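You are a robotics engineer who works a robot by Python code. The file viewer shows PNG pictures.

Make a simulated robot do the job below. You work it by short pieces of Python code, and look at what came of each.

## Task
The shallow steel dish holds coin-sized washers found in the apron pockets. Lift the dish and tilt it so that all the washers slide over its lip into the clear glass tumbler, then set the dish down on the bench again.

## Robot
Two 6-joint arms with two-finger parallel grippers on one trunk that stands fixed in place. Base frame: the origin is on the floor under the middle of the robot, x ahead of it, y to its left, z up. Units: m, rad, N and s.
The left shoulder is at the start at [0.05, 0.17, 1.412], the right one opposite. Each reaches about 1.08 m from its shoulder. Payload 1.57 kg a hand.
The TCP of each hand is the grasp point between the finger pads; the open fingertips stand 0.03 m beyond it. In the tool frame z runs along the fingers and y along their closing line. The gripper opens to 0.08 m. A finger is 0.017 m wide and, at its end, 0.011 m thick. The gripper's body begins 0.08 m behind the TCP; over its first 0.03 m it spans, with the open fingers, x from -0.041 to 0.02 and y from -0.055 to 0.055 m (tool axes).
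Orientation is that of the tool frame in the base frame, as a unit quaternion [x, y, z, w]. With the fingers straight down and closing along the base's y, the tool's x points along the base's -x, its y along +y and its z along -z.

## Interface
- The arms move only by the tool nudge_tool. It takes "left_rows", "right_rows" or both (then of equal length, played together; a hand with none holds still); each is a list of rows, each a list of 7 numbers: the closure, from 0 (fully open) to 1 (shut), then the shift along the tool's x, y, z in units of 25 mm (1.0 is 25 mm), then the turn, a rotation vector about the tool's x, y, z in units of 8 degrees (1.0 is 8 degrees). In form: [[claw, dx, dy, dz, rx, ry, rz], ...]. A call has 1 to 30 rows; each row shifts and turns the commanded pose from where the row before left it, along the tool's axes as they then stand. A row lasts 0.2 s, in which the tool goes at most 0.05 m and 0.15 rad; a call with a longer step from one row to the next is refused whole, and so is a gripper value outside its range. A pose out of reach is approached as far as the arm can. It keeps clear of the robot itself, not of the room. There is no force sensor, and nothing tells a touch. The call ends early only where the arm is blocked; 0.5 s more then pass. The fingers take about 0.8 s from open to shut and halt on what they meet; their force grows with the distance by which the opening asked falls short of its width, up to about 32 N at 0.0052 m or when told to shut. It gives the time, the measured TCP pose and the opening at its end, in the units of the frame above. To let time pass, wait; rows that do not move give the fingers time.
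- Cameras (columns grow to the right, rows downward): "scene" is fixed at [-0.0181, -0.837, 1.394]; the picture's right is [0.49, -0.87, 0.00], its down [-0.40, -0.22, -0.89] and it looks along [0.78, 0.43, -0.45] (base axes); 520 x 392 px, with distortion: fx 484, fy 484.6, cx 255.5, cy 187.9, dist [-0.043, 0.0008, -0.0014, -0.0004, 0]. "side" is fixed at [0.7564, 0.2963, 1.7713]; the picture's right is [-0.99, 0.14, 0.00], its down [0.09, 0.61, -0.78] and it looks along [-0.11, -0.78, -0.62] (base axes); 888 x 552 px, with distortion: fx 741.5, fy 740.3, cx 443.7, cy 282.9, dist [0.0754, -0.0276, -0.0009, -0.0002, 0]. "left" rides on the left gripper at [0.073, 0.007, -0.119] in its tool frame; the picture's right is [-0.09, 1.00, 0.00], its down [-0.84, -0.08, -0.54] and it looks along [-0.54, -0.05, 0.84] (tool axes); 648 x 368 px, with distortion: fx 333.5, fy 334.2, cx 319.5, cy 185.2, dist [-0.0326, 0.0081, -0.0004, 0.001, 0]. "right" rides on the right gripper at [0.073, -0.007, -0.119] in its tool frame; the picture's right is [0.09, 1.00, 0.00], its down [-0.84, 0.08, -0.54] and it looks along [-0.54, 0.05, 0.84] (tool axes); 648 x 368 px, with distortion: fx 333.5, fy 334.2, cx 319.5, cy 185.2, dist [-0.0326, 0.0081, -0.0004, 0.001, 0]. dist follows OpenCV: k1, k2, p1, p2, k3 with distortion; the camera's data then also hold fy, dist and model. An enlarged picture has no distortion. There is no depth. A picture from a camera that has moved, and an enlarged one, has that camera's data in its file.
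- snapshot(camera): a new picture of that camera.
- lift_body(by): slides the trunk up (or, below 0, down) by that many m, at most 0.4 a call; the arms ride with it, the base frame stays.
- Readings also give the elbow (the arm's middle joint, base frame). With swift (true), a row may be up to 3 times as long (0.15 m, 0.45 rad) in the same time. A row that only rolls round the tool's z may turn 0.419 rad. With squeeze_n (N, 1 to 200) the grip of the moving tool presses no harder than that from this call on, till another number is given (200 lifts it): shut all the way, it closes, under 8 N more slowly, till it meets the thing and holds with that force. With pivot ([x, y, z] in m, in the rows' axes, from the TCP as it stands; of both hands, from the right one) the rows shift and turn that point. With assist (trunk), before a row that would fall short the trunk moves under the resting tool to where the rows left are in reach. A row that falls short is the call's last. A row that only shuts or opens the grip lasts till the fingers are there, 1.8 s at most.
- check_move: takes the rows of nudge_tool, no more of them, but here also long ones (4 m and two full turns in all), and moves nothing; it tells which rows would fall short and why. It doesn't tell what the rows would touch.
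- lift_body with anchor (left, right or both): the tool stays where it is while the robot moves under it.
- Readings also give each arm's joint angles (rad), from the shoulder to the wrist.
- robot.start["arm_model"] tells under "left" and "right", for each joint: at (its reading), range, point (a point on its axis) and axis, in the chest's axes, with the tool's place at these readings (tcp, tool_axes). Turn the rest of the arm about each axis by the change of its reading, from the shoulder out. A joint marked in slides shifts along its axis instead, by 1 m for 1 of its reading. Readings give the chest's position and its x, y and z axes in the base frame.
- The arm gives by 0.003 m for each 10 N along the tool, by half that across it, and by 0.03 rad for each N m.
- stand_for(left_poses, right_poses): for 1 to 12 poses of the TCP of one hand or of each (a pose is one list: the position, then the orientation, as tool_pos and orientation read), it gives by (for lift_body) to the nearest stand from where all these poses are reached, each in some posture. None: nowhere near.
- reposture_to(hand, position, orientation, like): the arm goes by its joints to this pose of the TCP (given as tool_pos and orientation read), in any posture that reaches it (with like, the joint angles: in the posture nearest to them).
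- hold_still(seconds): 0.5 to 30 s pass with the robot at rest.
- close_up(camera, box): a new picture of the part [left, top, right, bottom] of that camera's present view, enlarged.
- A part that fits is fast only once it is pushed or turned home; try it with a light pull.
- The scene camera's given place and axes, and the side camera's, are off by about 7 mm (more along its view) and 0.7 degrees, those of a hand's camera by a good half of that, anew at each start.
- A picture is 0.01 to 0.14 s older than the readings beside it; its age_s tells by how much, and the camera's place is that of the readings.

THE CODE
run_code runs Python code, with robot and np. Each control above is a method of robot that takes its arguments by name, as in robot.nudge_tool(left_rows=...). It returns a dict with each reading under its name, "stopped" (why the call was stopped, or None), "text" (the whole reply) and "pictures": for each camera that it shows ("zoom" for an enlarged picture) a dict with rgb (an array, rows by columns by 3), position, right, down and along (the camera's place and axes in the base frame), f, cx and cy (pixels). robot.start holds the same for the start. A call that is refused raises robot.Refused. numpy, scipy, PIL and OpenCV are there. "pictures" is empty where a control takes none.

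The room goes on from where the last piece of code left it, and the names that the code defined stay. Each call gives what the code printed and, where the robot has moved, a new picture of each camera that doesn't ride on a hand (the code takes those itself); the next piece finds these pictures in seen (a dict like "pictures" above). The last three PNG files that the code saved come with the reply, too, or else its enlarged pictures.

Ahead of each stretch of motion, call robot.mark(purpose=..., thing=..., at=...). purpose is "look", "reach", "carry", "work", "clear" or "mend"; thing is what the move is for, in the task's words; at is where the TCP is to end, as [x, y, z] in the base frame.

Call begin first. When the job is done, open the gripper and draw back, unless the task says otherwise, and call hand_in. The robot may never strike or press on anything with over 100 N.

Request:
begin()

```text
The code runs in /workdir/runs/start0.
time: 0.0
left_tool_pos: [0.7948, 0.1685, 1.1903]
left_orientation: [0.0, 1.0, 0.0, 0.0]
left_gripper_width: 0.0801
left_joint angles: [0.0, 0.0, 0.145, 0.197, 0.0, -1.569, 0.0]
left_elbow: [0.6933, 0.171, 1.415]
right_tool_pos: [0.415, -0.5634, 1.1903]
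right_orientation: [0.0, 1.0, 0.0, -0.002]
right_gripper_width: 0.0798
right_joint angles: [0.824, 0.0, 0.072, 0.065, 0.0, -1.571, -0.824]
right_elbow: [0.3452, -0.4856, 1.4101]
trunk travel left (down, up): [-0.917, 0.053]
chest position: [0.0021, -0.0004, 1.4113]
chest axes: [[1.0, 0.0002, -0.0012], [-0.0002, 1.0, 0.0006], [0.0012, -0.0006, 1.0]]
at 0 s; pictures: scene, side
```

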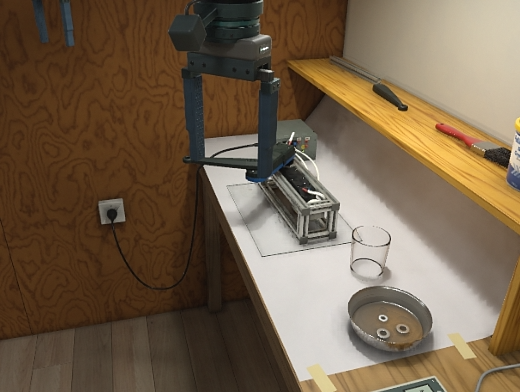

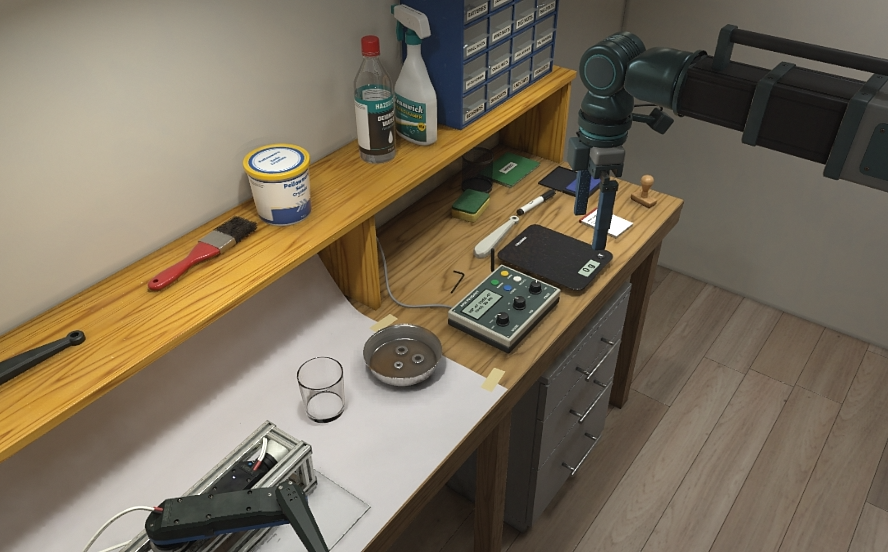

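```python
import numpy as np, cv2, json
from PIL import Image
print(robot.start.keys())
print(robot.start['text'])
print(robot.start['arm_model'])
for k,v in robot.start['pictures'].items():
    print(k,{a:b for a,b in v.items() if a!='rgb'})
z1=robot.close_up(camera='scene',box=[330,210,450,370])
z2=robot.close_up(camera='side',box=[280,300,460,440])
for z in (z1,z2):
    print(z['text'])
    print({a:b for a,b in z['pictures']['zoom'].items() if a!='rgb'}, z['pictures']['zoom']['rgb'].shape)
```

```text
dict_keys(['stopped', 'text', 'time', 'left_tool_pos', 'left_orientation', 'left_gripper_width', 'left_joint angles', 'left_elbow', 'right_tool_pos', 'right_orientation', 'right_gripper_width', 'right_joint angles', 'right_elbow', 'trunk travel left (down, up)', 'chest position', 'chest axes', 'pictures', 'arm_model'])
time: 0.0
left_tool_pos: [0.7948, 0.1685, 1.1903]
left_orientation: [0.0, 1.0, 0.0, 0.0]
left_gripper_width: 0.0801
left_joint angles: [0.0, 0.0, 0.145, 0.197, 0.0, -1.569, 0.0]
left_elbow: [0.6933, 0.171, 1.415]
right_tool_pos: [0.415, -0.5634, 1.1903]
right_orientation: [0.0, 1.0, 0.0, -0.002]
right_gripper_width: 0.0798
right_joint angles: [0.824, 0.0, 0.072, 0.065, 0.0, -1.571, -0.824]
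right_elbow: [0.3452, -0.4856, 1.4101]
trunk travel left (down, up): [-0.917, 0.053]
chest position: [0.0021, -0.0004, 1.4113]
chest axes: [[1.0, 0.0002, -0.0012], [-0.0002, 1.0, 0.0006], [0.0012, -0.0006, 1.0]]
{'left': {'at': [0.00017, 0.0, 0.14469, 0.1974, 0.00052, -1.56957, -0.00035], 'range': [[-1.8675, 1.8675], [0.0, 0.0], [0.0, 0.24435], [0.0, 0.24435], [-2.86234, 2.86234], [-2.00713, 2.00713], [-3.00197, 3.00197]], 'point': [[0.0484, 0.1708, -0.1093], [0.0482, 0.1708, 0.0007], [0.4729, 0.1709, 0.0012], [0.6902, 0.1709, 0.0015], [0.6902, 0.1709, 0.0015], [0.7902, 0.1709, 0.0016], [0.7904, 0.1708, -0.0634]], 'axis': [[-0.0012, 0.0006, 1.0], [0.0, 0.0, 0.0], [1.0, 0.0001, 0.0013], [1.0, 0.0001, 0.0013], [-1.0, -0.0001, -0.0013], [0.0001, -1.0, 0.0011], [-0.0025, 0.0011, 1.0]], 'slides': [False, False, True, True, False, False, False], 'tcp': [0.7908, 0.1707, -0.2184], 'tool_axes': [[-1.0, 0.0003, -0.0025], [0.0003, 1.0, -0.0011], [0.0025, -0.0011, -1.0]]}, 'right': {'at': [0.82414, 0.00017, 0.07103, 0.0637, 0.00017, -1.57062, -0.82449], 'range': [[-1.8675, 1.8675], [0.0, 0.0], [0.0, 0.24435], [0.0, 0.24435], [-2.86234, 2.86234], [-2.00713, 2.00713], [-3.00197, 3.00197]], 'point': [[0.0484, -0.1692, -0.1091], [0.0482, -0.1692, 0.0009], [0.2866, -0.4268, 0.0013], [0.3435, -0.4883, 0.0014], [0.3435, -0.4883, 0.0014], [0.4114, -0.5617, 0.0016], [0.4115, -0.5617, -0.0634]], 'axis': [[0.0012, -0.0006, -1.0], [0.0, 0.0, 0.0], [0.6791, -0.734, 0.0013], [0.6791, -0.734, 0.0013], [0.6791, -0.734, 0.0013], [-0.734, -0.6791, -0.0006], [0.0014, -0.0006, -1.0]], 'slides': [False, False, True, True, False, False, False], 'tcp': [0.4117, -0.5618, -0.2184], 'tool_axes': [[-1.0, -0.0002, -0.0014], [-0.0002, 1.0, -0.0006], [0.0014, -0.0006, -1.0]]}}
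scene {'position': array([-0.0181, -0.837 ,  1.394 ]), 'right': array([ 0.4854, -0.8743,  0.    ]), 'down': array([-0.3968, -0.2203, -0.8911]), 'along': array([ 0.7791,  0.4325, -0.4538]), 'f': 484.0, 'cx': 255.5, 'cy': 187.9, 'fy': 484.6, 'dist': array([-0.043 ,  0.0008, -0.0014, -0.0004,  0.    ]), 'model': 'radial', 'age_s': 0.1}
right {'position': array([ 0.3423, -0.5697,  1.3097]), 'right': array([-9.260e-02,  9.957e-01,  1.000e-04]), 'down': array([0.8371, 0.0778, 0.5415]), 'along': array([ 0.5392,  0.0502, -0.8407]), 'f': 333.5, 'cx': 319.5, 'cy': 185.2, 'fy': 334.2, 'dist': array([-0.0326,  0.0081, -0.0004,  0.001 ,  0.    ]), 'model': 'radial', 'age_s': 0.086}
left {'position': array([0.7197, 0.1765, 1.3095]), 'right': array([0.0912, 0.9958, 0.001 ]), 'down': array([ 0.8361, -0.0771,  0.5432]), 'along': array([ 0.541 , -0.0486, -0.8396]), 'f': 333.5, 'cx': 319.5, 'cy': 185.2, 'fy': 334.2, 'dist': array([-0.0326,  0.0081, -0.0004,  0.001 ,  0.    ]), 'model': 'radial', 'age_s': 0.088}
side {'position': array([0.7564, 0.2963, 1.7713]), 'right': array([-0.9898,  0.1422,  0.    ]), 'down': array([ 0.0883,  0.6149, -0.7836]), 'along': array([-0.1114, -0.7757, -0.6212]), 'f': 741.5, 'cx': 443.7, 'cy': 282.9, 'fy': 740.3, 'dist': array([ 0.0754, -0.0276, -0.0009, -0.0002,  0.    ]), 'model': 'radial', 'age_s': 0.108}
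2.41 times; it has an f, cx and cy of its own
{'position': array([-0.0181, -0.837 ,  1.394 ]), 'right': array([ 0.4854, -0.8743,  0.    ]), 'down': array([-0.3968, -0.2203, -0.8911]), 'along': array([ 0.7791,  0.4325, -0.4538]), 'f': 1165.1, 'cx': -67.6, 'cy': -53.4, 'age_s': 0.1} (392, 520, 3)
3.93 times; it has an f, cx and cy of its own
{'position': array([0.7564, 0.2963, 1.7713]), 'right': array([-0.9898,  0.1422,  0.    ]), 'down': array([ 0.0883,  0.6149, -0.7836]), 'along': array([-0.1114, -0.7757, -0.6212]), 'f': 2914.7, 'cx': 732.4, 'cy': -67.4, 'age_s': 0.108} (549, 888, 3)
at 0 s; pictures: 002_zoom.png, 003_zoom.png
```

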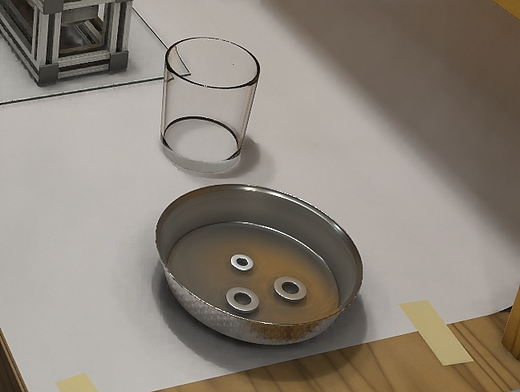

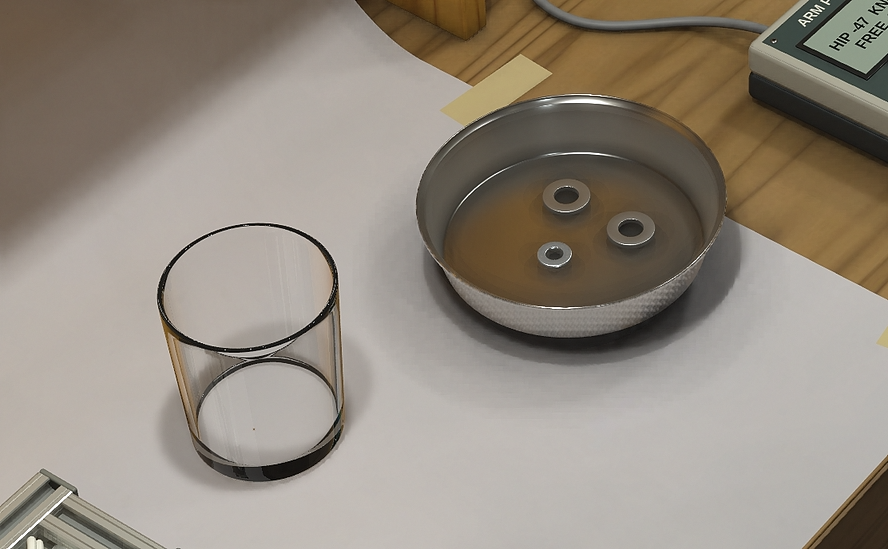

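```python
P=robot.start['pictures']
Image.fromarray(P['left']['rgb']).resize((1296,736),Image.LANCZOS).save('l.png')
Image.fromarray(P['right']['rgb']).resize((1296,736),Image.LANCZOS).save('r.png')
Image.fromarray(P['side']['rgb']).resize((1776,1104),Image.LANCZOS).save('s.png')
```

```text
at 0 s; pictures: l.png, r.png, s.png
```

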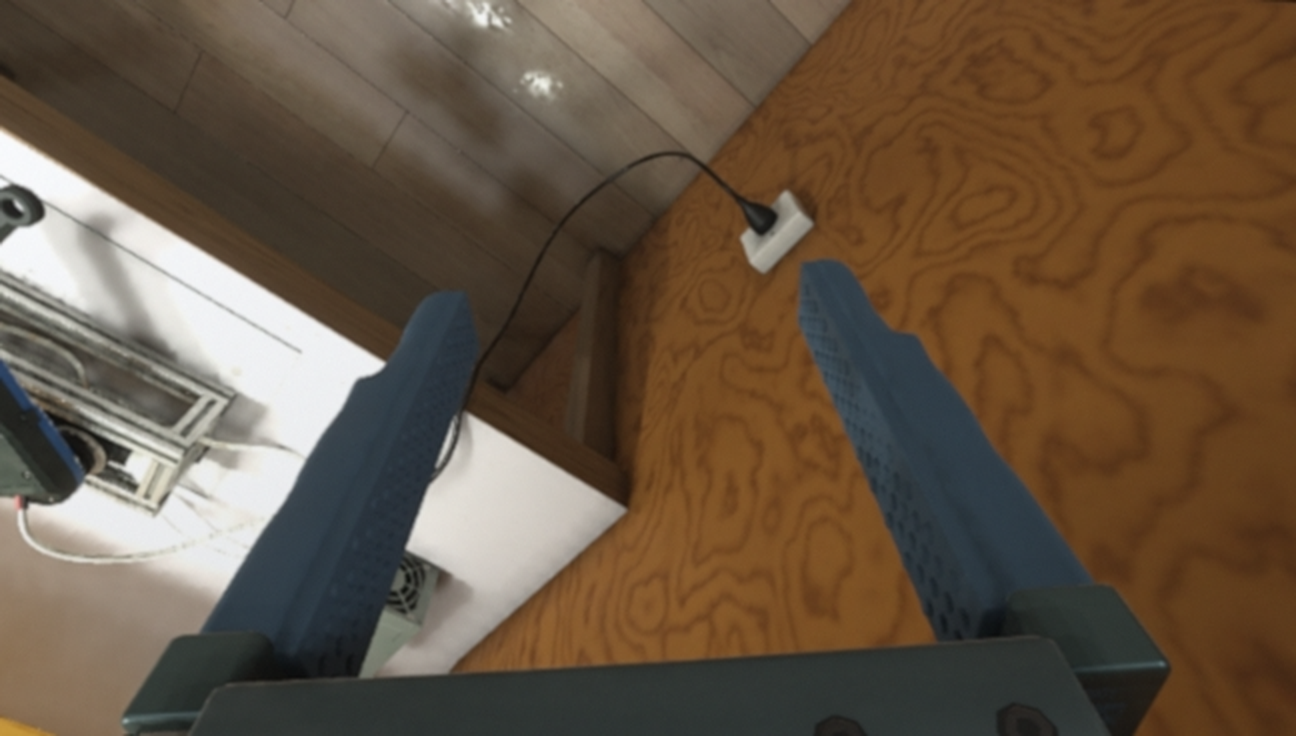

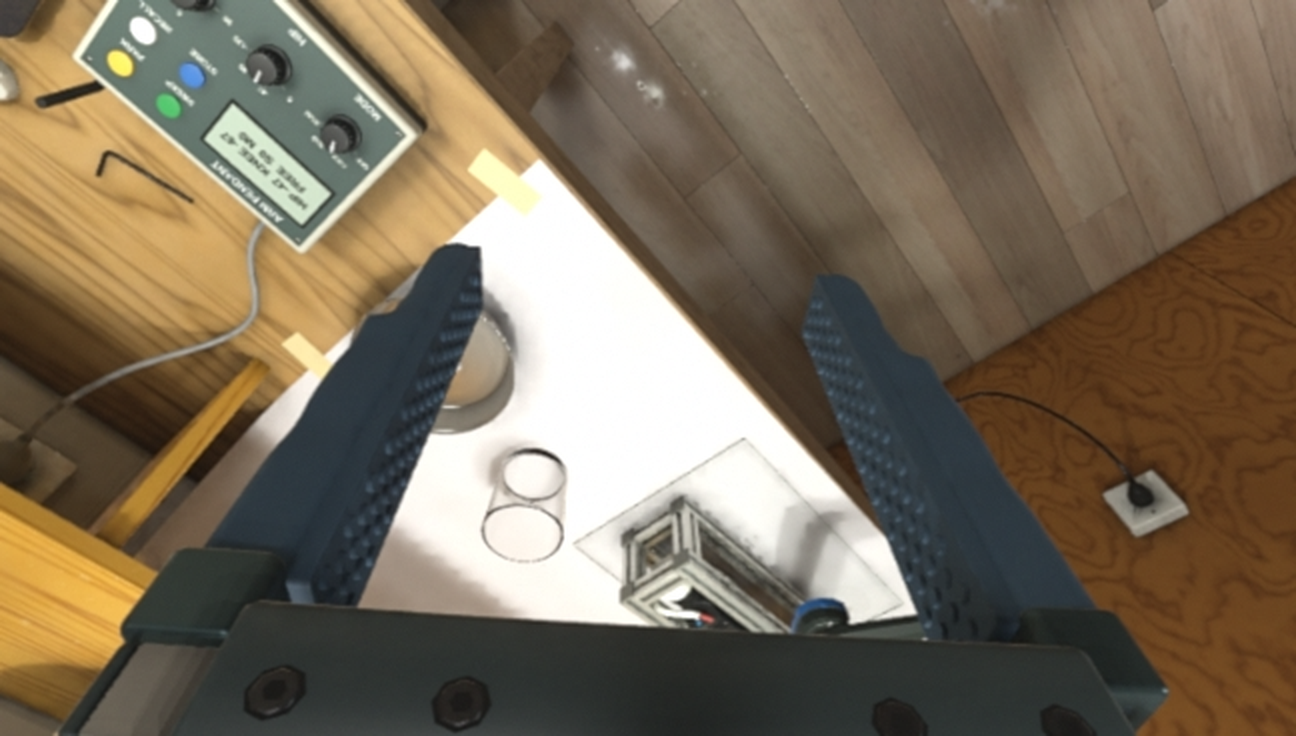

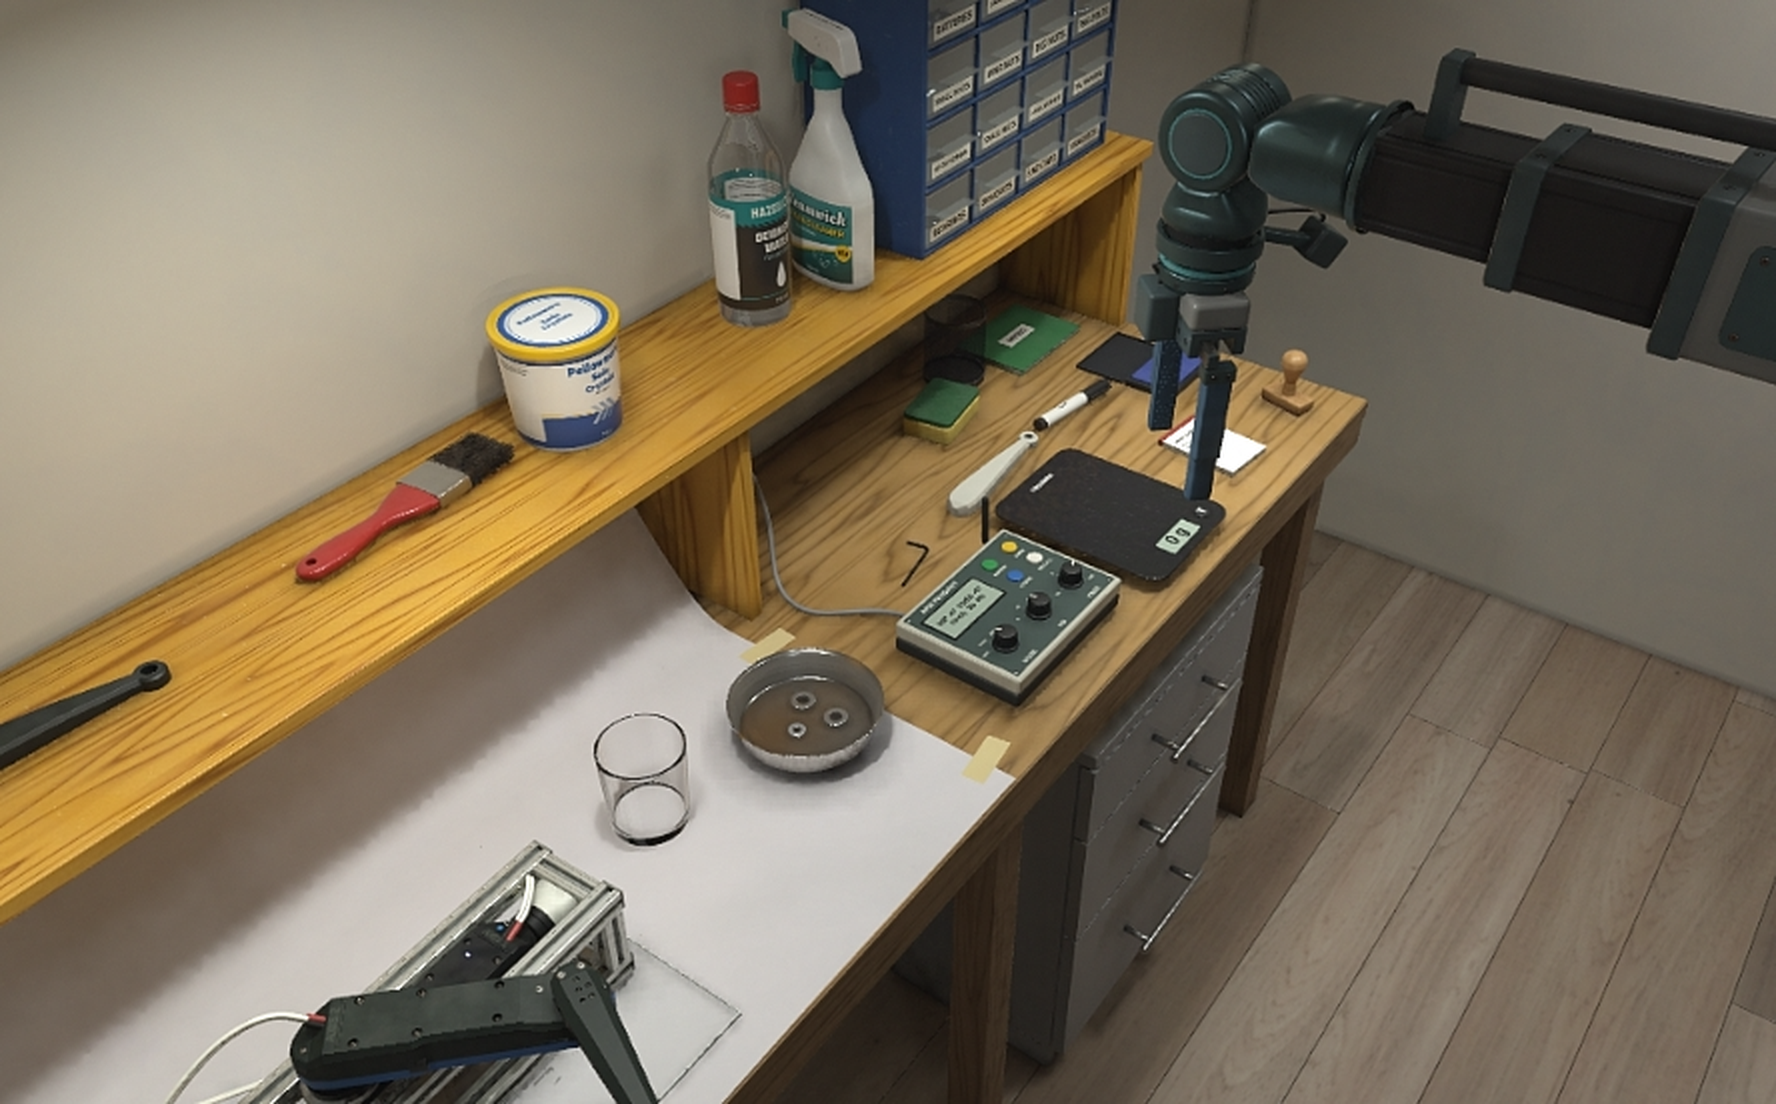

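```python
def zoom(cam,box):
    z=robot.close_up(camera=cam,box=box)
    p=z['pictures']['zoom']; print(cam,box,p['rgb'].shape,p['f'],p['cx'],p['cy'])
    return p
Zs_d=zoom('scene',[340,278,440,354])
Zi_d=zoom('side',[330,310,478,402])
Zs_t=zoom('scene',[326,218,414,284])
```

```text
scene [340, 278, 440, 354] (392, 520, 3) 2436.0 -424.0 -455.0
side [330, 310, 478, 402] (549, 888, 3) 4426.3 680.4 -161.8
scene [326, 218, 414, 284] (392, 520, 3) 2824.9 -412.0 -174.7
at 0 s; pictures: 004_zoom.png, 005_zoom.png, 006_zoom.png
```

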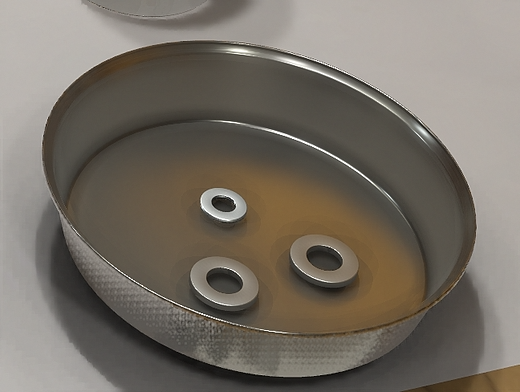

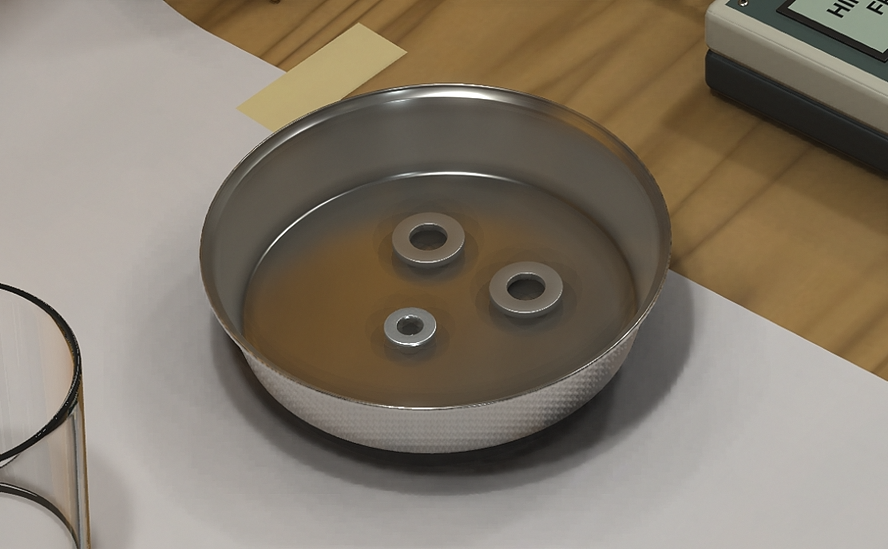

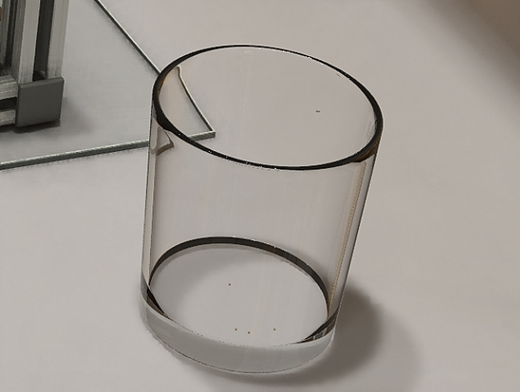

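```python
Zi_t=zoom('side',[250,342,398,434])
Zr_t=zoom('right',[205,215,325,290])
Zr_d=zoom('right',[150,120,320,230])
```

```text
side [250, 342, 398, 434] (549, 888, 3) 4426.3 1154.8 -351.8
right [205, 215, 325, 290] (372, 648, 3) 1639.2 594.2 -146.1
right [150, 120, 320, 230] (372, 648, 3) 1119.8 610.7 220.4
at 0 s; pictures: 007_zoom.png, 008_zoom.png, 009_zoom.png
```

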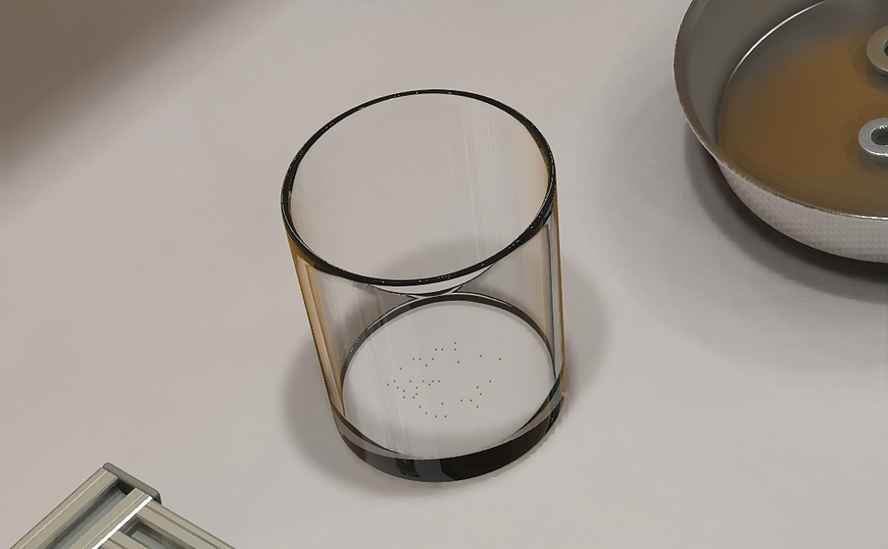

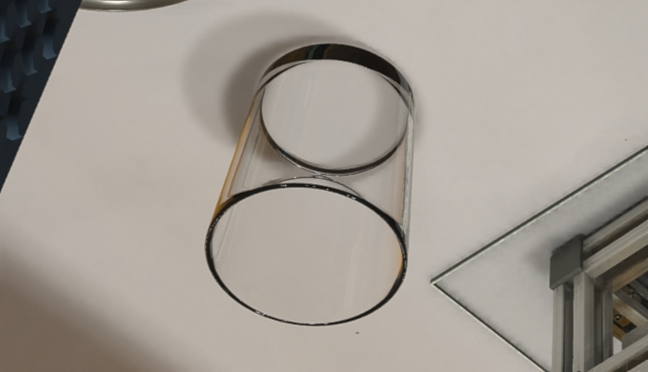

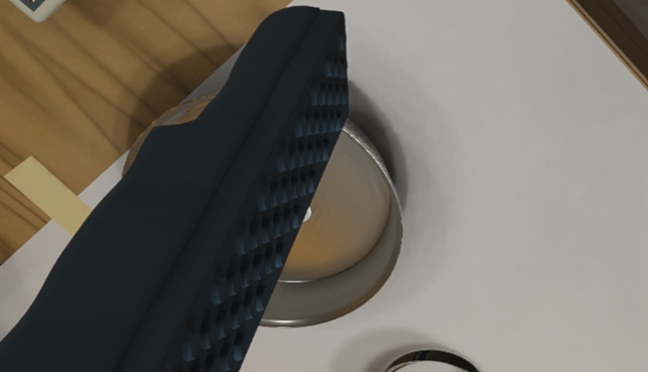

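```python
from scipy.optimize import least_squares
from scipy.spatial.transform import Rotation as Rot
def camR(p): return np.array([p['right'],p['down'],p['along']],float)
def ray(p,uv):
    u,v=uv
    if 'dist' in p and p['dist'] is not None:
        K=np.array([[p['f'],0,p['cx']],[0,p.get('fy',p['f']),p['cy']],[0,0,1]])
        x,y=cv2.undistortPoints(np.array([[[u,v]]],float),K,np.array(p['dist']))[0,0]
    else: x,y=(u-p['cx'])/p['f'],(v-p['cy'])/p['f']
    d=camR(p).T@np.array([x,y,1]); return np.array(p['position']),d/np.linalg.norm(d)
def proj(p,X):
    X=np.atleast_2d(X); c=(X-np.array(p['position']))@camR(p).T
    if 'dist' in p and p['dist'] is not None:
        K=np.array([[p['f'],0,p['cx']],[0,p.get('fy',p['f']),p['cy']],[0,0,1]])
        return cv2.projectPoints(c,np.zeros(3),np.zeros(3),K,np.array(p['dist']))[0][:,0]
    return np.c_[p['f']*c[:,0]/c[:,2]+p['cx'],p['f']*c[:,1]/c[:,2]+p['cy']]
def tri(obs):
    A=np.zeros((3,3));b=np.zeros(3);rs=[ray(p,uv) for p,uv in obs]
    for o,d in rs:
        M=np.eye(3)-np.outer(d,d);A+=M;b+=M@o
    X=np.linalg.solve(A,b)
    return X,[round(float(np.linalg.norm(np.cross(X-o,d))),4) for o,d in rs]
def onz(p,uv,z):
    o,d=ray(p,uv); return o+d*(z-o[2])/d[2]
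np.set_printoptions(precision=4,suppress=True)
print('small',tri([(Zs_d,(223.5,204)),(Zi_d,(410,325.5))]))
print('w2',tri([(Zs_d,(224,281)),(Zi_d,(526,287))]))
print('w3',tri([(Zs_d,(324.5,258.5)),(Zi_d,(428.5,237))]))
print('w2x',tri([(Zs_d,(224,281)),(Zi_d,(428.5,237))]))
Z1=z1['pictures']['zoom'];Z2=z2['pictures']['zoom']
print('glasscorner',tri([(Z1,(190,74)),(Zr_t,(431,282)),(P['side'],(741/2,1014/2))]))
# tape
print('tape',tri([(Z1,(399,305)),(Zi_d,(237,107)),(Zr_d,(50,218))]))
dish_s=[(42,150),(50,116),(80,78),(140,48),(205,40),(280,50),(350,77),(420,122),(462,172),(477,228),(466,270),(430,307),(370,329),(300,335),(220,319),(150,290),(90,246),(55,200)]
dish_i=[(200,255),(207,215),(240,162),(300,118),(370,92),(445,84),(520,93),(590,121),(645,168),(671,235),(662,285),(630,332),(570,376),(500,402),(420,409),(340,397),(270,368),(220,318)]
tum_s=[(152,100),(162,70),(195,50),(240,44),(300,53),(350,76),(378,105),(383,125),(372,152),(335,167),(285,170),(230,161),(185,141),(160,120)]
tum_i=[(281,205),(290,165),(325,124),(380,97),(435,89),(490,98),(535,126),(557,175),(548,212),(510,254),(460,279),(405,286),(350,277),(300,248)]
tum_r=[(206,250),(218,213),(255,190),(305,182),(355,195),(395,225),(409,262),(398,292),(360,318),(310,326),(260,315),(220,286)]
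def fitc(obs,x0):
    def res(x):
        r=[]
        for p,pts in obs:
            for uv in pts:
                X=onz(p,uv,x[2]); r.append(np.hypot(*(X[:2]-x[:2]))-x[3])
        return np.array(r)
    s=least_squares(res,x0); return s.x,np.std(s.fun)
print('dish',fitc([(Zs_d,dish_s),(Zi_d,dish_i)],[0.6,-0.6,0.9,0.06]))
print('tum',fitc([(Zs_t,tum_s),(Zi_t,tum_i),(Zr_t,tum_r)],[0.7,-0.5,0.95,0.035]))
print('tum',fitc([(Zs_t,tum_s),(Zi_t,tum_i)],[0.7,-0.5,0.95,0.035]))
```

```text
small (array([ 0.6976, -0.7123,  0.7743]), [0.0013, 0.0013])
w2 (array([ 0.6589, -0.7235,  0.7748]), [0.0016, 0.0016])
w3 (array([ 0.6877, -0.7516,  0.7743]), [0.0015, 0.0015])
w2x (array([ 0.6783, -0.7313,  0.7755]), [0.0181, 0.0181])
glasscorner (array([ 0.8415, -0.5503,  0.7807]), [0.0738, 0.0673, 0.1394])
tape (array([ 0.7328, -0.8433,  0.758 ]), [0.0196, 0.0132, 0.0215])
dish (array([ 0.2491, -0.3728,  1.4905,  0.6151]), np.float64(0.012243425434840253))
tum (array([-5196.0133,  5621.166 ,     1.3464,  7655.4395]), np.float64(0.011867728080439122))
tum (array([ 0.1812, -0.2926,  1.4841,  0.671 ]), np.float64(0.0069489974699582305))
at 0 s; pictures: none, as the robot has not moved
```

```python
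def circ(c,r,n=720):
    t=np.linspace(0,2*np.pi,n); return np.c_[c[0]+r*np.cos(t),c[1]+r*np.sin(t),np.full(n,c[2])]
def cdist(p,pts,C):
    uv=proj(p,C); pts=np.array(pts,float); out=[]
    a=uv[:-1];d=uv[1:]-a
    for q in pts:
        t=np.clip(((q-a)*d).sum(1)/(d*d).sum(1),0,1); e=q-a-t[:,None]*d
        i=np.argmin((e*e).sum(1)); out.append(np.sign(d[i,0]*e[i,1]-d[i,1]*e[i,0])*np.hypot(*e[i]))
    return np.array(out)
def fitc(obs,x0):
    def res(x): return np.concatenate([cdist(p,pts,circ(x[:3],x[3]))/p['f']*1000 for p,pts in obs])
    s=least_squares(res,x0,x_scale=0.01); return s.x,np.std(s.fun)
print('dish',fitc([(Zs_d,dish_s),(Zi_d,dish_i)],[0.68,-0.72,0.81,0.07]))
print('tum',fitc([(Zs_t,tum_s),(Zi_t,tum_i),(Zr_t,tum_r)],[0.8,-0.6,0.86,0.04]))
print('tum',fitc([(Zs_t,tum_s),(Zi_t,tum_i)],[0.8,-0.6,0.86,0.04]))
print('tum',fitc([(Zi_t,tum_i),(Zr_t,tum_r)],[0.8,-0.6,0.86,0.04]))
print('glasscorner',tri([(Z1,(190,74)),(Zr_t,(431,282))]))
Zr_w=zoom('right',[130,60,400,290])
Zi_w=zoom('side',[280,290,540,530])
Zs_w=zoom('scene',[215,170,500,392])
```

```text
dish (array([ 0.6868, -0.7234,  0.7996,  0.075 ]), np.float64(0.9315910943787385))
tum (array([ 0.8377, -0.6372,  0.8501,  0.0402]), np.float64(1.1942515343300029))
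tum (array([ 0.8388, -0.6358,  0.8508,  0.0403]), np.float64(0.6499432885450499))
tum (array([ 0.8388, -0.6381,  0.848 ,  0.0402]), np.float64(0.324715490943288))
glasscorner (array([ 0.9376, -0.5924,  0.7681]), [0.001, 0.001])
right [130, 60, 400, 290] (372, 648, 3) 533.1 413.1 202.4
side [280, 290, 540, 530] (549, 888, 3) 1707.0 520.9 -16.5
scene [215, 170, 500, 392] (392, 520, 3) 837.1 79.2 30.9
at 0 s; pictures: 010_zoom.png, 011_zoom.png, 012_zoom.png
```

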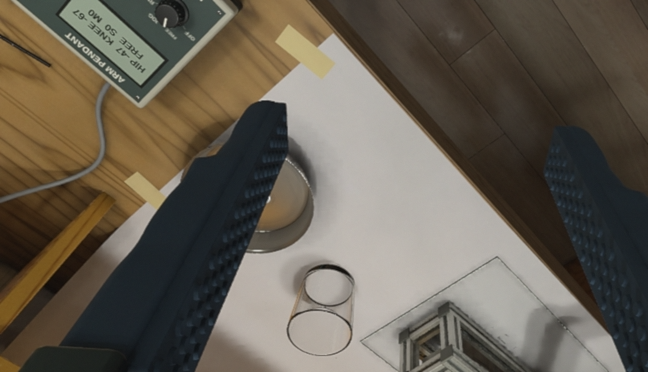

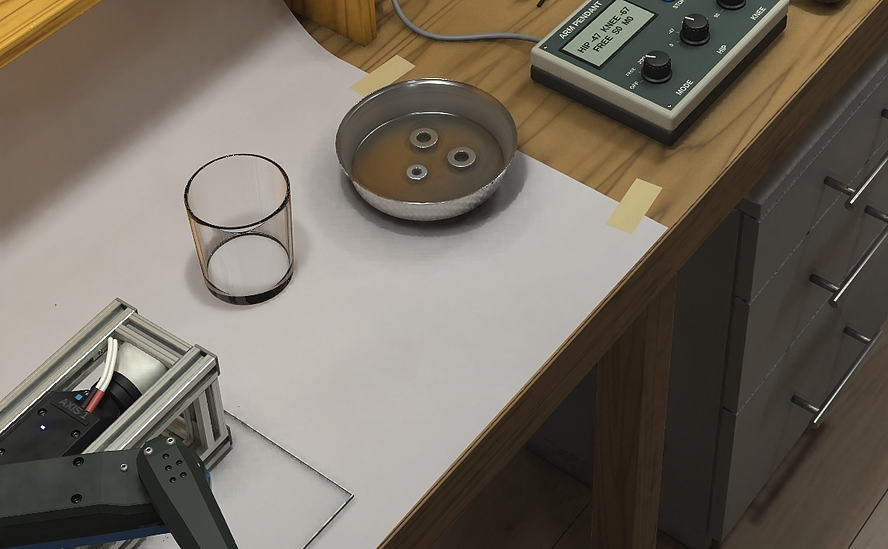

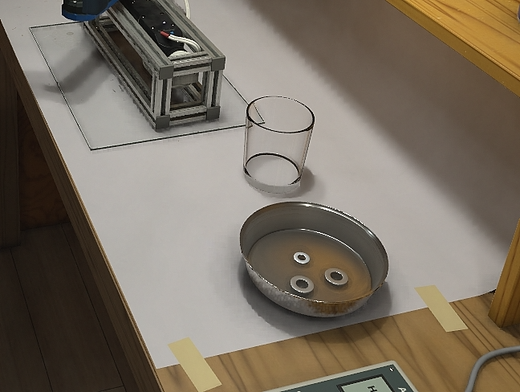

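```python
Zs_g=zoom('scene',[130,0,330,190])
Zi_g=zoom('side',[500,100,700,260])
tcp=np.array(robot.start['right_tool_pos'])
for nm,p in (('s',Zs_g),('i',Zi_g)):
    for sy in (-1,1):
        print(nm,sy,proj(p,[tcp+[sx*0.0085,sy*yy,-0.03] for sx in (-1,1) for yy in (0.04,0.051)]).round(1).tolist())
```

```text
scene [130, 0, 330, 190] (392, 520, 3) 991.3 312.5 387.1
side [500, 100, 700, 260] (549, 888, 3) 2554.0 -90.3 627.4
s -1 [[315.9, 365.5], [333.8, 369.9], [330.7, 353.9], [348.3, 358.0]]
s 1 [[194.6, 336.3], [179.1, 332.6], [211.2, 326.1], [195.9, 322.5]]
i -1 [[409.3, 386.4], [402.0, 372.9], [371.6, 389.4], [364.5, 375.9]]
i 1 [[466.3, 491.4], [474.6, 506.8], [426.4, 494.8], [434.5, 510.2]]
at 0 s; pictures: 013_zoom.png, 014_zoom.png
```

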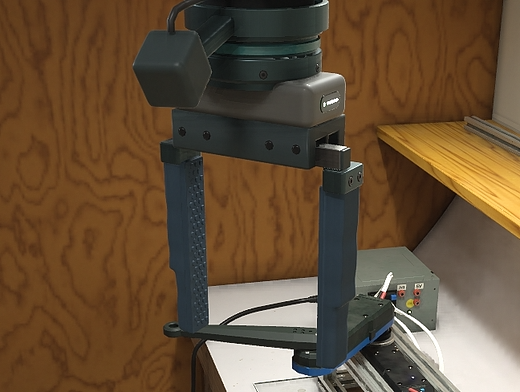

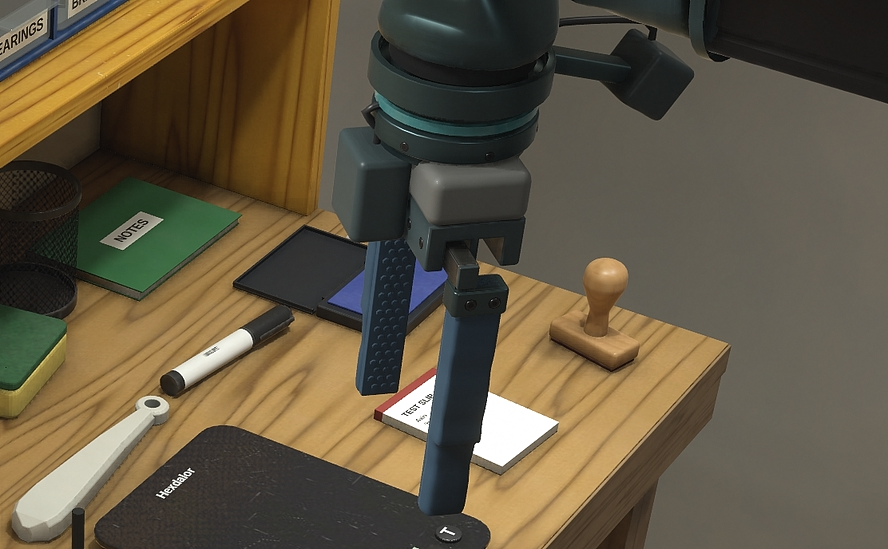

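```python
def adj(p,d):
    q=dict(p); R=Rot.from_rotvec(d[3:]).as_matrix()
    q['position']=np.array(p['position'])+d[:3]
    for k in ('right','down','along'): q[k]=R@np.array(p[k])
    return q
LM=[ # (bench-level?, obs)
 (1,[('r',Zr_w,(333,62)),('i',Zi_w,(631,233)),('s',Zs_w,(168,344))]),
 (1,[('r',Zr_w,(321,78)),('i',Zi_w,(606,224)),('s',Zs_w,(189,337))]),
 (1,[('r',Zr_w,(289,24)),('i',Zi_w,(663,186))]),
 (1,[('r',Zr_w,(276,39)),('i',Zi_w,(637,178)),('s',Zs_w,(222,383))]),
 (1,[('r',Zr_w,(137,171)),('i',Zi_w,(415,66)),('s',Zs_w,(447,332))]),
 (1,[('r',Zr_w,(124,183)),('i',Zi_w,(396,55)),('s',Zs_w,(467,327))]),
 (1,[('i',Zi_w,(350,87)),('s',Zs_w,(434,285))]),
 (1,[('r',Zr_w,(334,35)),('i',Zi_w,(667,228)),('s',Zs_w,(156,369))]),
 (0,[('r',Zr_w,(498,257)),('i',Zi_w,(353,496)),('s',Zs_w,(91,150))]),
 (0,[('r',Zr_w,(360,342)),('s',Zs_w,(264,124))]),
 (0,[('s',Zs_d,(223.5,204)),('i',Zi_d,(410,325.5))]),
 (0,[('s',Zs_d,(224,281)),('i',Zi_d,(526,287))]),
 (0,[('s',Zs_d,(324.5,258.5)),('i',Zi_d,(428.5,237))]),
]
AN=[('i',Zi_g,tcp+[-0.0085,-0.04,-0.03],(398,393)),('i',Zi_g,tcp+[0.0085,-0.04,-0.03],(361,394)),
    ('i',Zi_g,tcp+[-0.0085,0.051,-0.03],(463,512)),('i',Zi_g,tcp+[0.0085,0.051,-0.03],(423,514)),
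    ('s',Zs_g,tcp+[-0.0085,-0.051,-0.03],(331,369)),('s',Zs_g,tcp+[-0.0085,0.04,-0.03],(193,335)),('s',Zs_g,tcp+[0.0085,0.04,-0.03],(208,327))]
dish_r=[(402,222),(401,256),(385,287),(350,313),(310,325),(270,326),(393,183),(375,147)]
X0=[tri([(p,uv) for c,p,uv in o])[0] for b,o in LM]
x0=np.r_[np.zeros(18),0.767,0.6868,-0.7234,0.7996,0.075,0.838,-0.637,0.85,0.04,np.concatenate(X0)]
def unpack(x): return {'s':x[0:6],'i':x[6:12],'r':x[12:18]}
def res(x):
    D=unpack(x); r=[]
    for k,s in (('s',1),('i',1),('r',0.55)):
        r+=list(D[k][:3]/(0.005*s))+list(D[k][3:]/(0.008*s))
    X=x[27:].reshape(-1,3)
    for (b,o),Xi in zip(LM,X):
        for c,p,uv in o: r+=list((proj(adj(p,D[c]),Xi)[0]-uv)/1.0)
        if b: r.append((Xi[2]-x[18])/0.0005)
    for c,p,Xa,uv in AN: r+=list((proj(adj(p,D[c]),Xa)[0]-uv)/3)
    for c,p,pts in (('s',Zs_d,dish_s),('i',Zi_d,dish_i),('r',Zr_d,dish_r)):
        r+=list(cdist(adj(p,D[c]),pts,circ(x[19:22],x[22],240))/2)
    for c,p,pts in (('s',Zs_t,tum_s),('i',Zi_t,tum_i),('r',Zr_t,tum_r)):
        r+=list(cdist(adj(p,D[c]),pts,circ(x[23:26],x[26],240))/2)
    return np.array(r)
s=least_squares(res,x0,x_scale=0.01,loss='soft_l1'); x=s.x; D=unpack(x)
print(D); print('bench',x[18],'dish',x[19:23],'tum',x[23:27]); print(x[27:].reshape(-1,3)); print(np.std(s.fun),np.abs(s.fun).max())
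cov=np.linalg.inv(s.jac.T@s.jac); print(np.sqrt(np.diag(cov))[18:27])
```

```text
{'s': array([ 0.0035,  0.0007,  0.0041, -0.0152,  0.0033,  0.0065]), 'i': array([-0.    ,  0.0006,  0.0018, -0.0022, -0.0014, -0.0056]), 'r': array([ 0.0009, -0.0016, -0.    ,  0.0003,  0.0004, -0.0007])}
bench 0.7616020475332679 dish [ 0.6836 -0.7272  0.8026  0.0746] tum [ 0.8345 -0.6392  0.8524  0.04  ]
[[ 0.5287 -0.6364  0.7616]
 [ 0.5469 -0.6498  0.7615]
 [ 0.4927 -0.683   0.7618]
 [ 0.5115 -0.6966  0.7616]
 [ 0.6805 -0.8666  0.7615]
 [ 0.6967 -0.8835  0.7617]
 [ 0.7406 -0.8457  0.7616]
 [ 0.499  -0.6373  0.7614]
 [ 0.7684 -0.4206  0.7622]
 [ 0.9476 -0.5936  0.7578]
 [ 0.6938 -0.7163  0.7768]
 [ 0.6552 -0.7275  0.7774]
 [ 0.6838 -0.7554  0.7775]]
0.5690302982593555 3.046995942328286
[0.0026 0.0018 0.0024 0.0024 0.0004 0.0022 0.0024 0.0023 0.0002]
at 0 s; pictures: none, as the robot has not moved
```

```python
A=lambda c,p: adj(p,D[c])
fl_i=[(243,320),(262,262),(300,218),(370,182),(445,173),(520,184),(580,216),(625,265),(637,310)]
fl_s=[(66,195),(85,160),(130,132),(205,121),(280,133),(350,166),(405,215),(427,270)]
print('floor',fitc([(A('s',Zs_d),fl_s),(A('i',Zi_d),fl_i)],[0.683,-0.727,0.772,0.06]))
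ou_i=[(290,412),(350,441),(420,453),(500,445),(570,416)]
ou_s=[(85,280),(140,330),(220,367),(300,377),(370,362)]
print('outer',fitc([(A('s',Zs_d),ou_s),(A('i',Zi_d),ou_i)],[0.683,-0.727,0.772,0.06]))
dc=x[19:21].copy()
def fitcc(obs,x0,c):
    def res(x): return np.concatenate([cdist(p,pts,circ([c[0],c[1],x[0]],x[1]))/p['f']*1000 for p,pts in obs])
    s=least_squares(res,x0,x_scale=0.01); return s.x,np.std(s.fun)
print('floor',fitcc([(A('s',Zs_d),fl_s),(A('i',Zi_d),fl_i)],[0.772,0.06],dc))
print('outer',fitcc([(A('s',Zs_d),ou_s),(A('i',Zi_d),ou_i)],[0.772,0.06],dc))
tb_i=[(345,440),(390,474),(440,482),(500,470),(545,440)]
tb_s=[(145,320),(180,356),(240,373),(300,367)]
print('tum base',fitcc([(A('s',Zs_t),tb_s),(A('i',Zi_t),tb_i)],[0.762,0.035],x[23:25]))
S=A('i',P['side']);Sc=A('s',P['scene']);Rr=A('r',P['right'])
for w in [((392,238),(465,238)),((384,327),(437,327)),((489,290),(563,290))]:
    a,b=[onz(A('i',Zi_d),uv,0.777) for uv in w]; print('washer dia',np.linalg.norm(a-b))
for nm,uv,z in [('pend corner',(1020/2,706/2),0.762),('pend c2',(897/2,650/2),0.762),('pend c3',(1120/2,605/2),0.762),('post',(760/2,618/2),0.762),('post2',(745/2,618/2),0.762),('edge1',(725/2,1104/2),0.762),('edge2',(1367/2,403/2),0.762)]:
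    print(nm,onz(S,uv,z))
print('frame top',tri([(A('s',Zs_w),(166,72)),(A('i',Zi_w),(212,358)),(A('r',Zr_w),(448,340))]))
print('frame top2',tri([(A('s',Zs_w),(219,62)),(A('i',Zi_w),(120,303))]))
# shelf front top edge: intersect planes
def plane(p,a,b):
    o,d1=ray(p,a);_,d2=ray(p,b);n=np.cross(d1,d2);n/=np.linalg.norm(n);return n,n@o
n1,c1=plane(S,(0,893/2),(1150/2,143/2)); n2,c2=plane(Sc,(288,61),(519,212))
dd=np.cross(n1,n2);dd/=np.linalg.norm(dd)
pt=np.linalg.lstsq(np.array([n1,n2,dd]),np.array([c1,c2,dd@np.array([0.8,-0.75,1.0])]),rcond=None)[0]
print('shelf edge',pt,dd)
Image.fromarray(P['scene']['rgb']).resize((1560,1176),Image.LANCZOS).save('sc.png')
```

```text
floor (array([ 0.6836, -0.7265,  0.773 ,  0.0635]), np.float64(0.4063898654623901))
outer (array([ 0.6836, -0.7271,  0.7731,  0.0645]), np.float64(0.1713657533664431))
floor (array([0.7729, 0.0636]), np.float64(0.531593913444092))
outer (array([0.7731, 0.0645]), np.float64(0.17438924128231995))
tum base (array([0.761, 0.034]), np.float64(0.3577278890203303))
washer dia 0.02379538154696906
washer dia 0.01689032154171536
washer dia 0.023800892387404963
pend corner [ 0.4731 -0.7306  0.762 ]
pend c2 [ 0.5798 -0.8304  0.762 ]
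pend c3 [ 0.3345 -0.8664  0.762 ]
post [ 0.7146 -0.9023  0.762 ]
post2 [ 0.7302 -0.9047  0.762 ]
edge1 [ 0.7853 -0.344   0.762 ]
edge2 [-0.0799 -1.208   0.762 ]
frame top (array([ 0.8513, -0.4821,  0.8477]), [0.0065, 0.0042, 0.0101])
frame top2 (array([ 0.9156, -0.5335,  0.8556]), [0.0033, 0.0033])
shelf edge [ 0.8095 -0.7567  1.0525] [-0.7462 -0.6637  0.051 ]
at 0 s; pictures: sc.png
```

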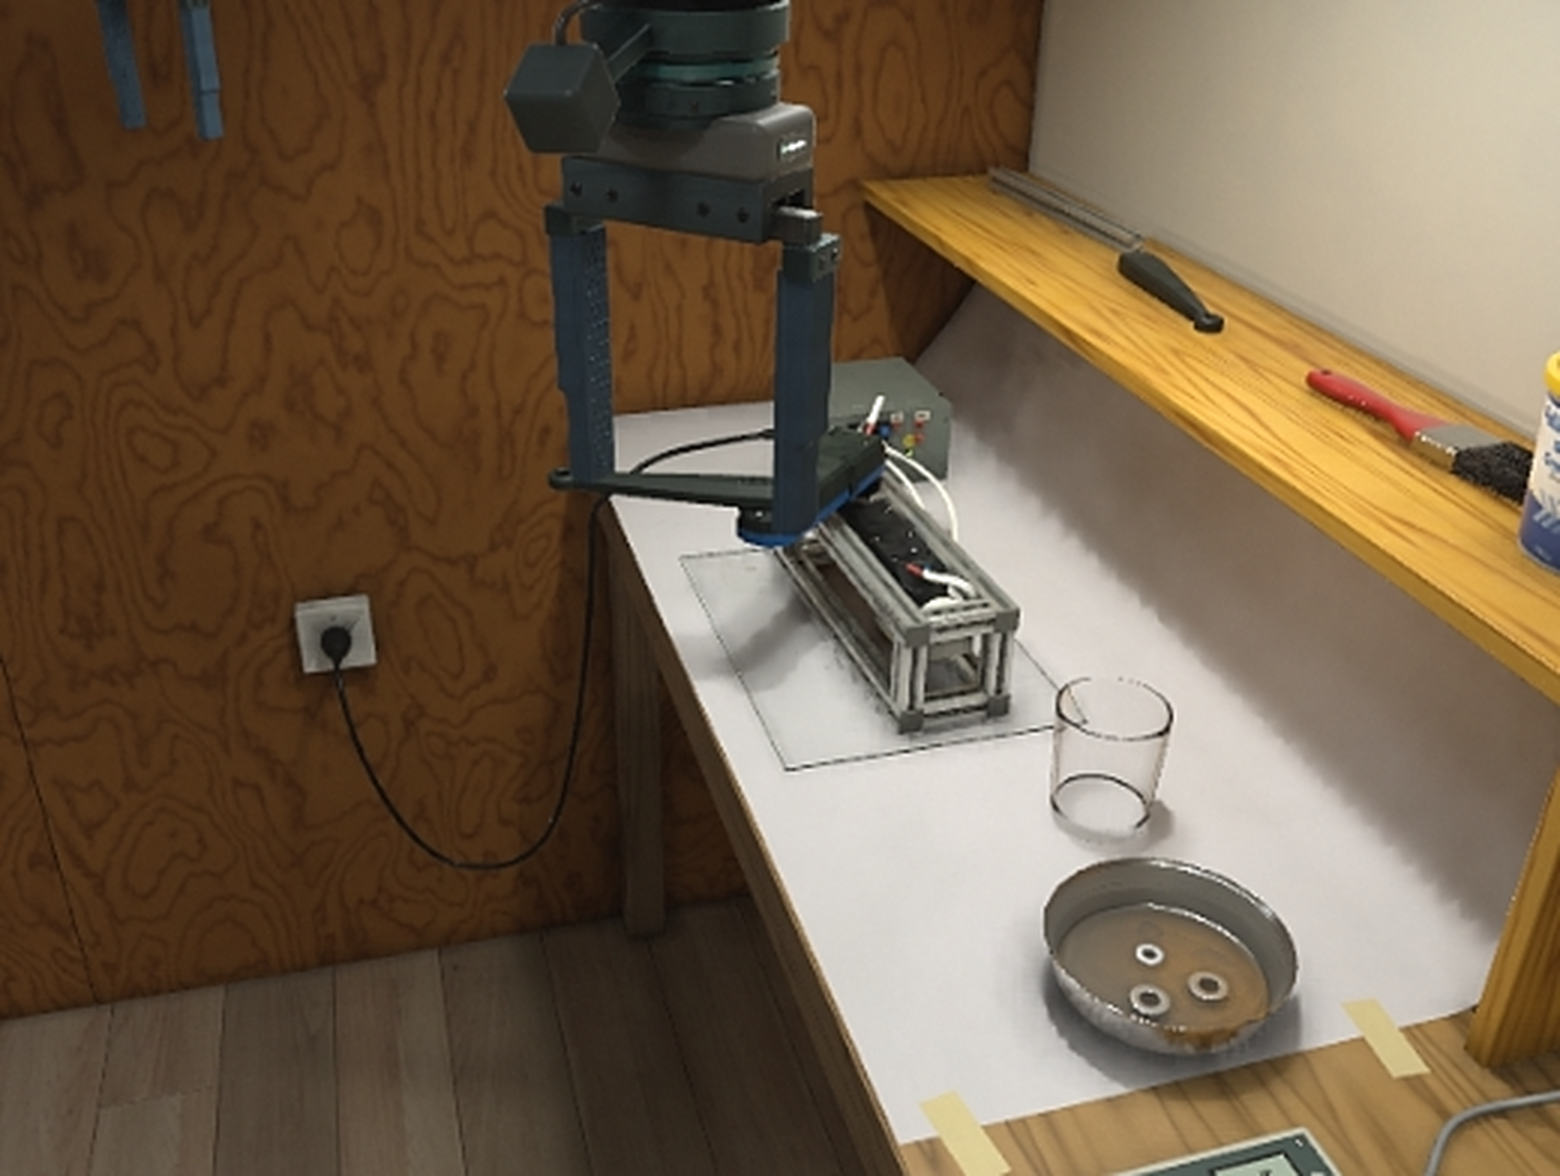

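```python
def ck(**k):
    try:
        r=robot.check_move(**k); print(r['text']); return r
    except robot.Refused as e: print('REF',e)
for dz in (0.5,1,2,4,12):
    print(dz); r=ck(right_rows=[[0,0,0,dz,0,0,0]])
print(r.keys())
print('up');ck(right_rows=[[0,0,0,-1.5,0,0,0]])
print('both');ck(right_rows=[[0,0,0,12,0,0,0]],left_rows=[[0,0,0,12,0,0,0]])
print('rot');ck(right_rows=[[0,0,0,0,1,0,0]]*10)
print('side');ck(right_rows=[[0,-2,0,0,0,0,0]]*3)
print(robot.stand_for(right_poses=[[0.63,-0.68,0.80,0,1,0,0]])['text'])
print(robot.stand_for(right_poses=[[0.63,-0.68,0.80,0,1,0,0],[0.63,-0.68,0.90,0,1,0,0]])['text'])
print(robot.stand_for(right_poses=[[0.63,-0.68,0.80,0,1,0,0],[0.63,-0.68,0.85,0,1,0,0]])['text'])
```

```text
0.5
right hand would fall short: row 1 (row 1: the arm can't take that pose from this posture; short by 0.012 m and 0.0 rad; no clear posture reaches the last pose from here; with assist the robot looks for a place from which the rows are in reach)
1
right hand would fall short: row 1 (row 1: the arm can't take that pose from this posture; short by 0.025 m and 0.0 rad; no clear posture reaches the last pose from here; with assist the robot looks for a place from which the rows are in reach)
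2
right hand would fall short: row 1 (row 1: the arm can't take that pose from this posture; short by 0.049 m and 0.0 rad; the last pose is in reach with the trunk moved by -0.05 m; with assist the robot looks for a place from which the rows are in reach)
4
right hand would fall short: row 1 (row 1: the arm can't take that pose from this posture; short by 0.099 m and 0.0 rad; the last pose is in reach with the trunk moved by -0.1 m; with assist the robot looks for a place from which the rows are in reach)
12
right hand would fall short: row 1 (row 1: the arm can't take that pose from this posture; short by 0.299 m and 0.0 rad; the last pose is in reach with the trunk moved by -0.3 m; with assist the robot looks for a place from which the rows are in reach)
dict_keys(['stopped', 'text', 'right hand would fall short', 'pictures'])
up
right hand would fall short: row 1 (row 1: the arm can't take that pose from this posture; short by 0.038 m and 0.0 rad; no clear posture reaches the last pose from here; with assist the robot looks for a place from which the rows are in reach)
both
left hand would fall short: row 1 (row 1: the arm can't take that pose from this posture; short by 0.299 m and 0.0 rad; the last pose is in reach with the trunk moved by -0.3 m; with assist the robot looks for a place from which the rows are in reach)
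right hand would fall short: row 1 (row 1: the arm can't take that pose from this posture; short by 0.299 m and 0.0 rad; the last pose is in reach with the trunk moved by -0.3 m; with assist the robot looks for a place from which the rows are in reach)
rot
right hand would fall short: row 2, 3, 4, 5, 6, 7, 8, 9, 10 (row 2: the arm can't take that pose from this posture; short by 0.002 m and 0.14 rad; no clear posture reaches the last pose from here; with assist the robot looks for a place from which the rows are in reach)
side
every row is in reach
by: None
by: None
by: None
at 0 s; pictures: scene, side
```

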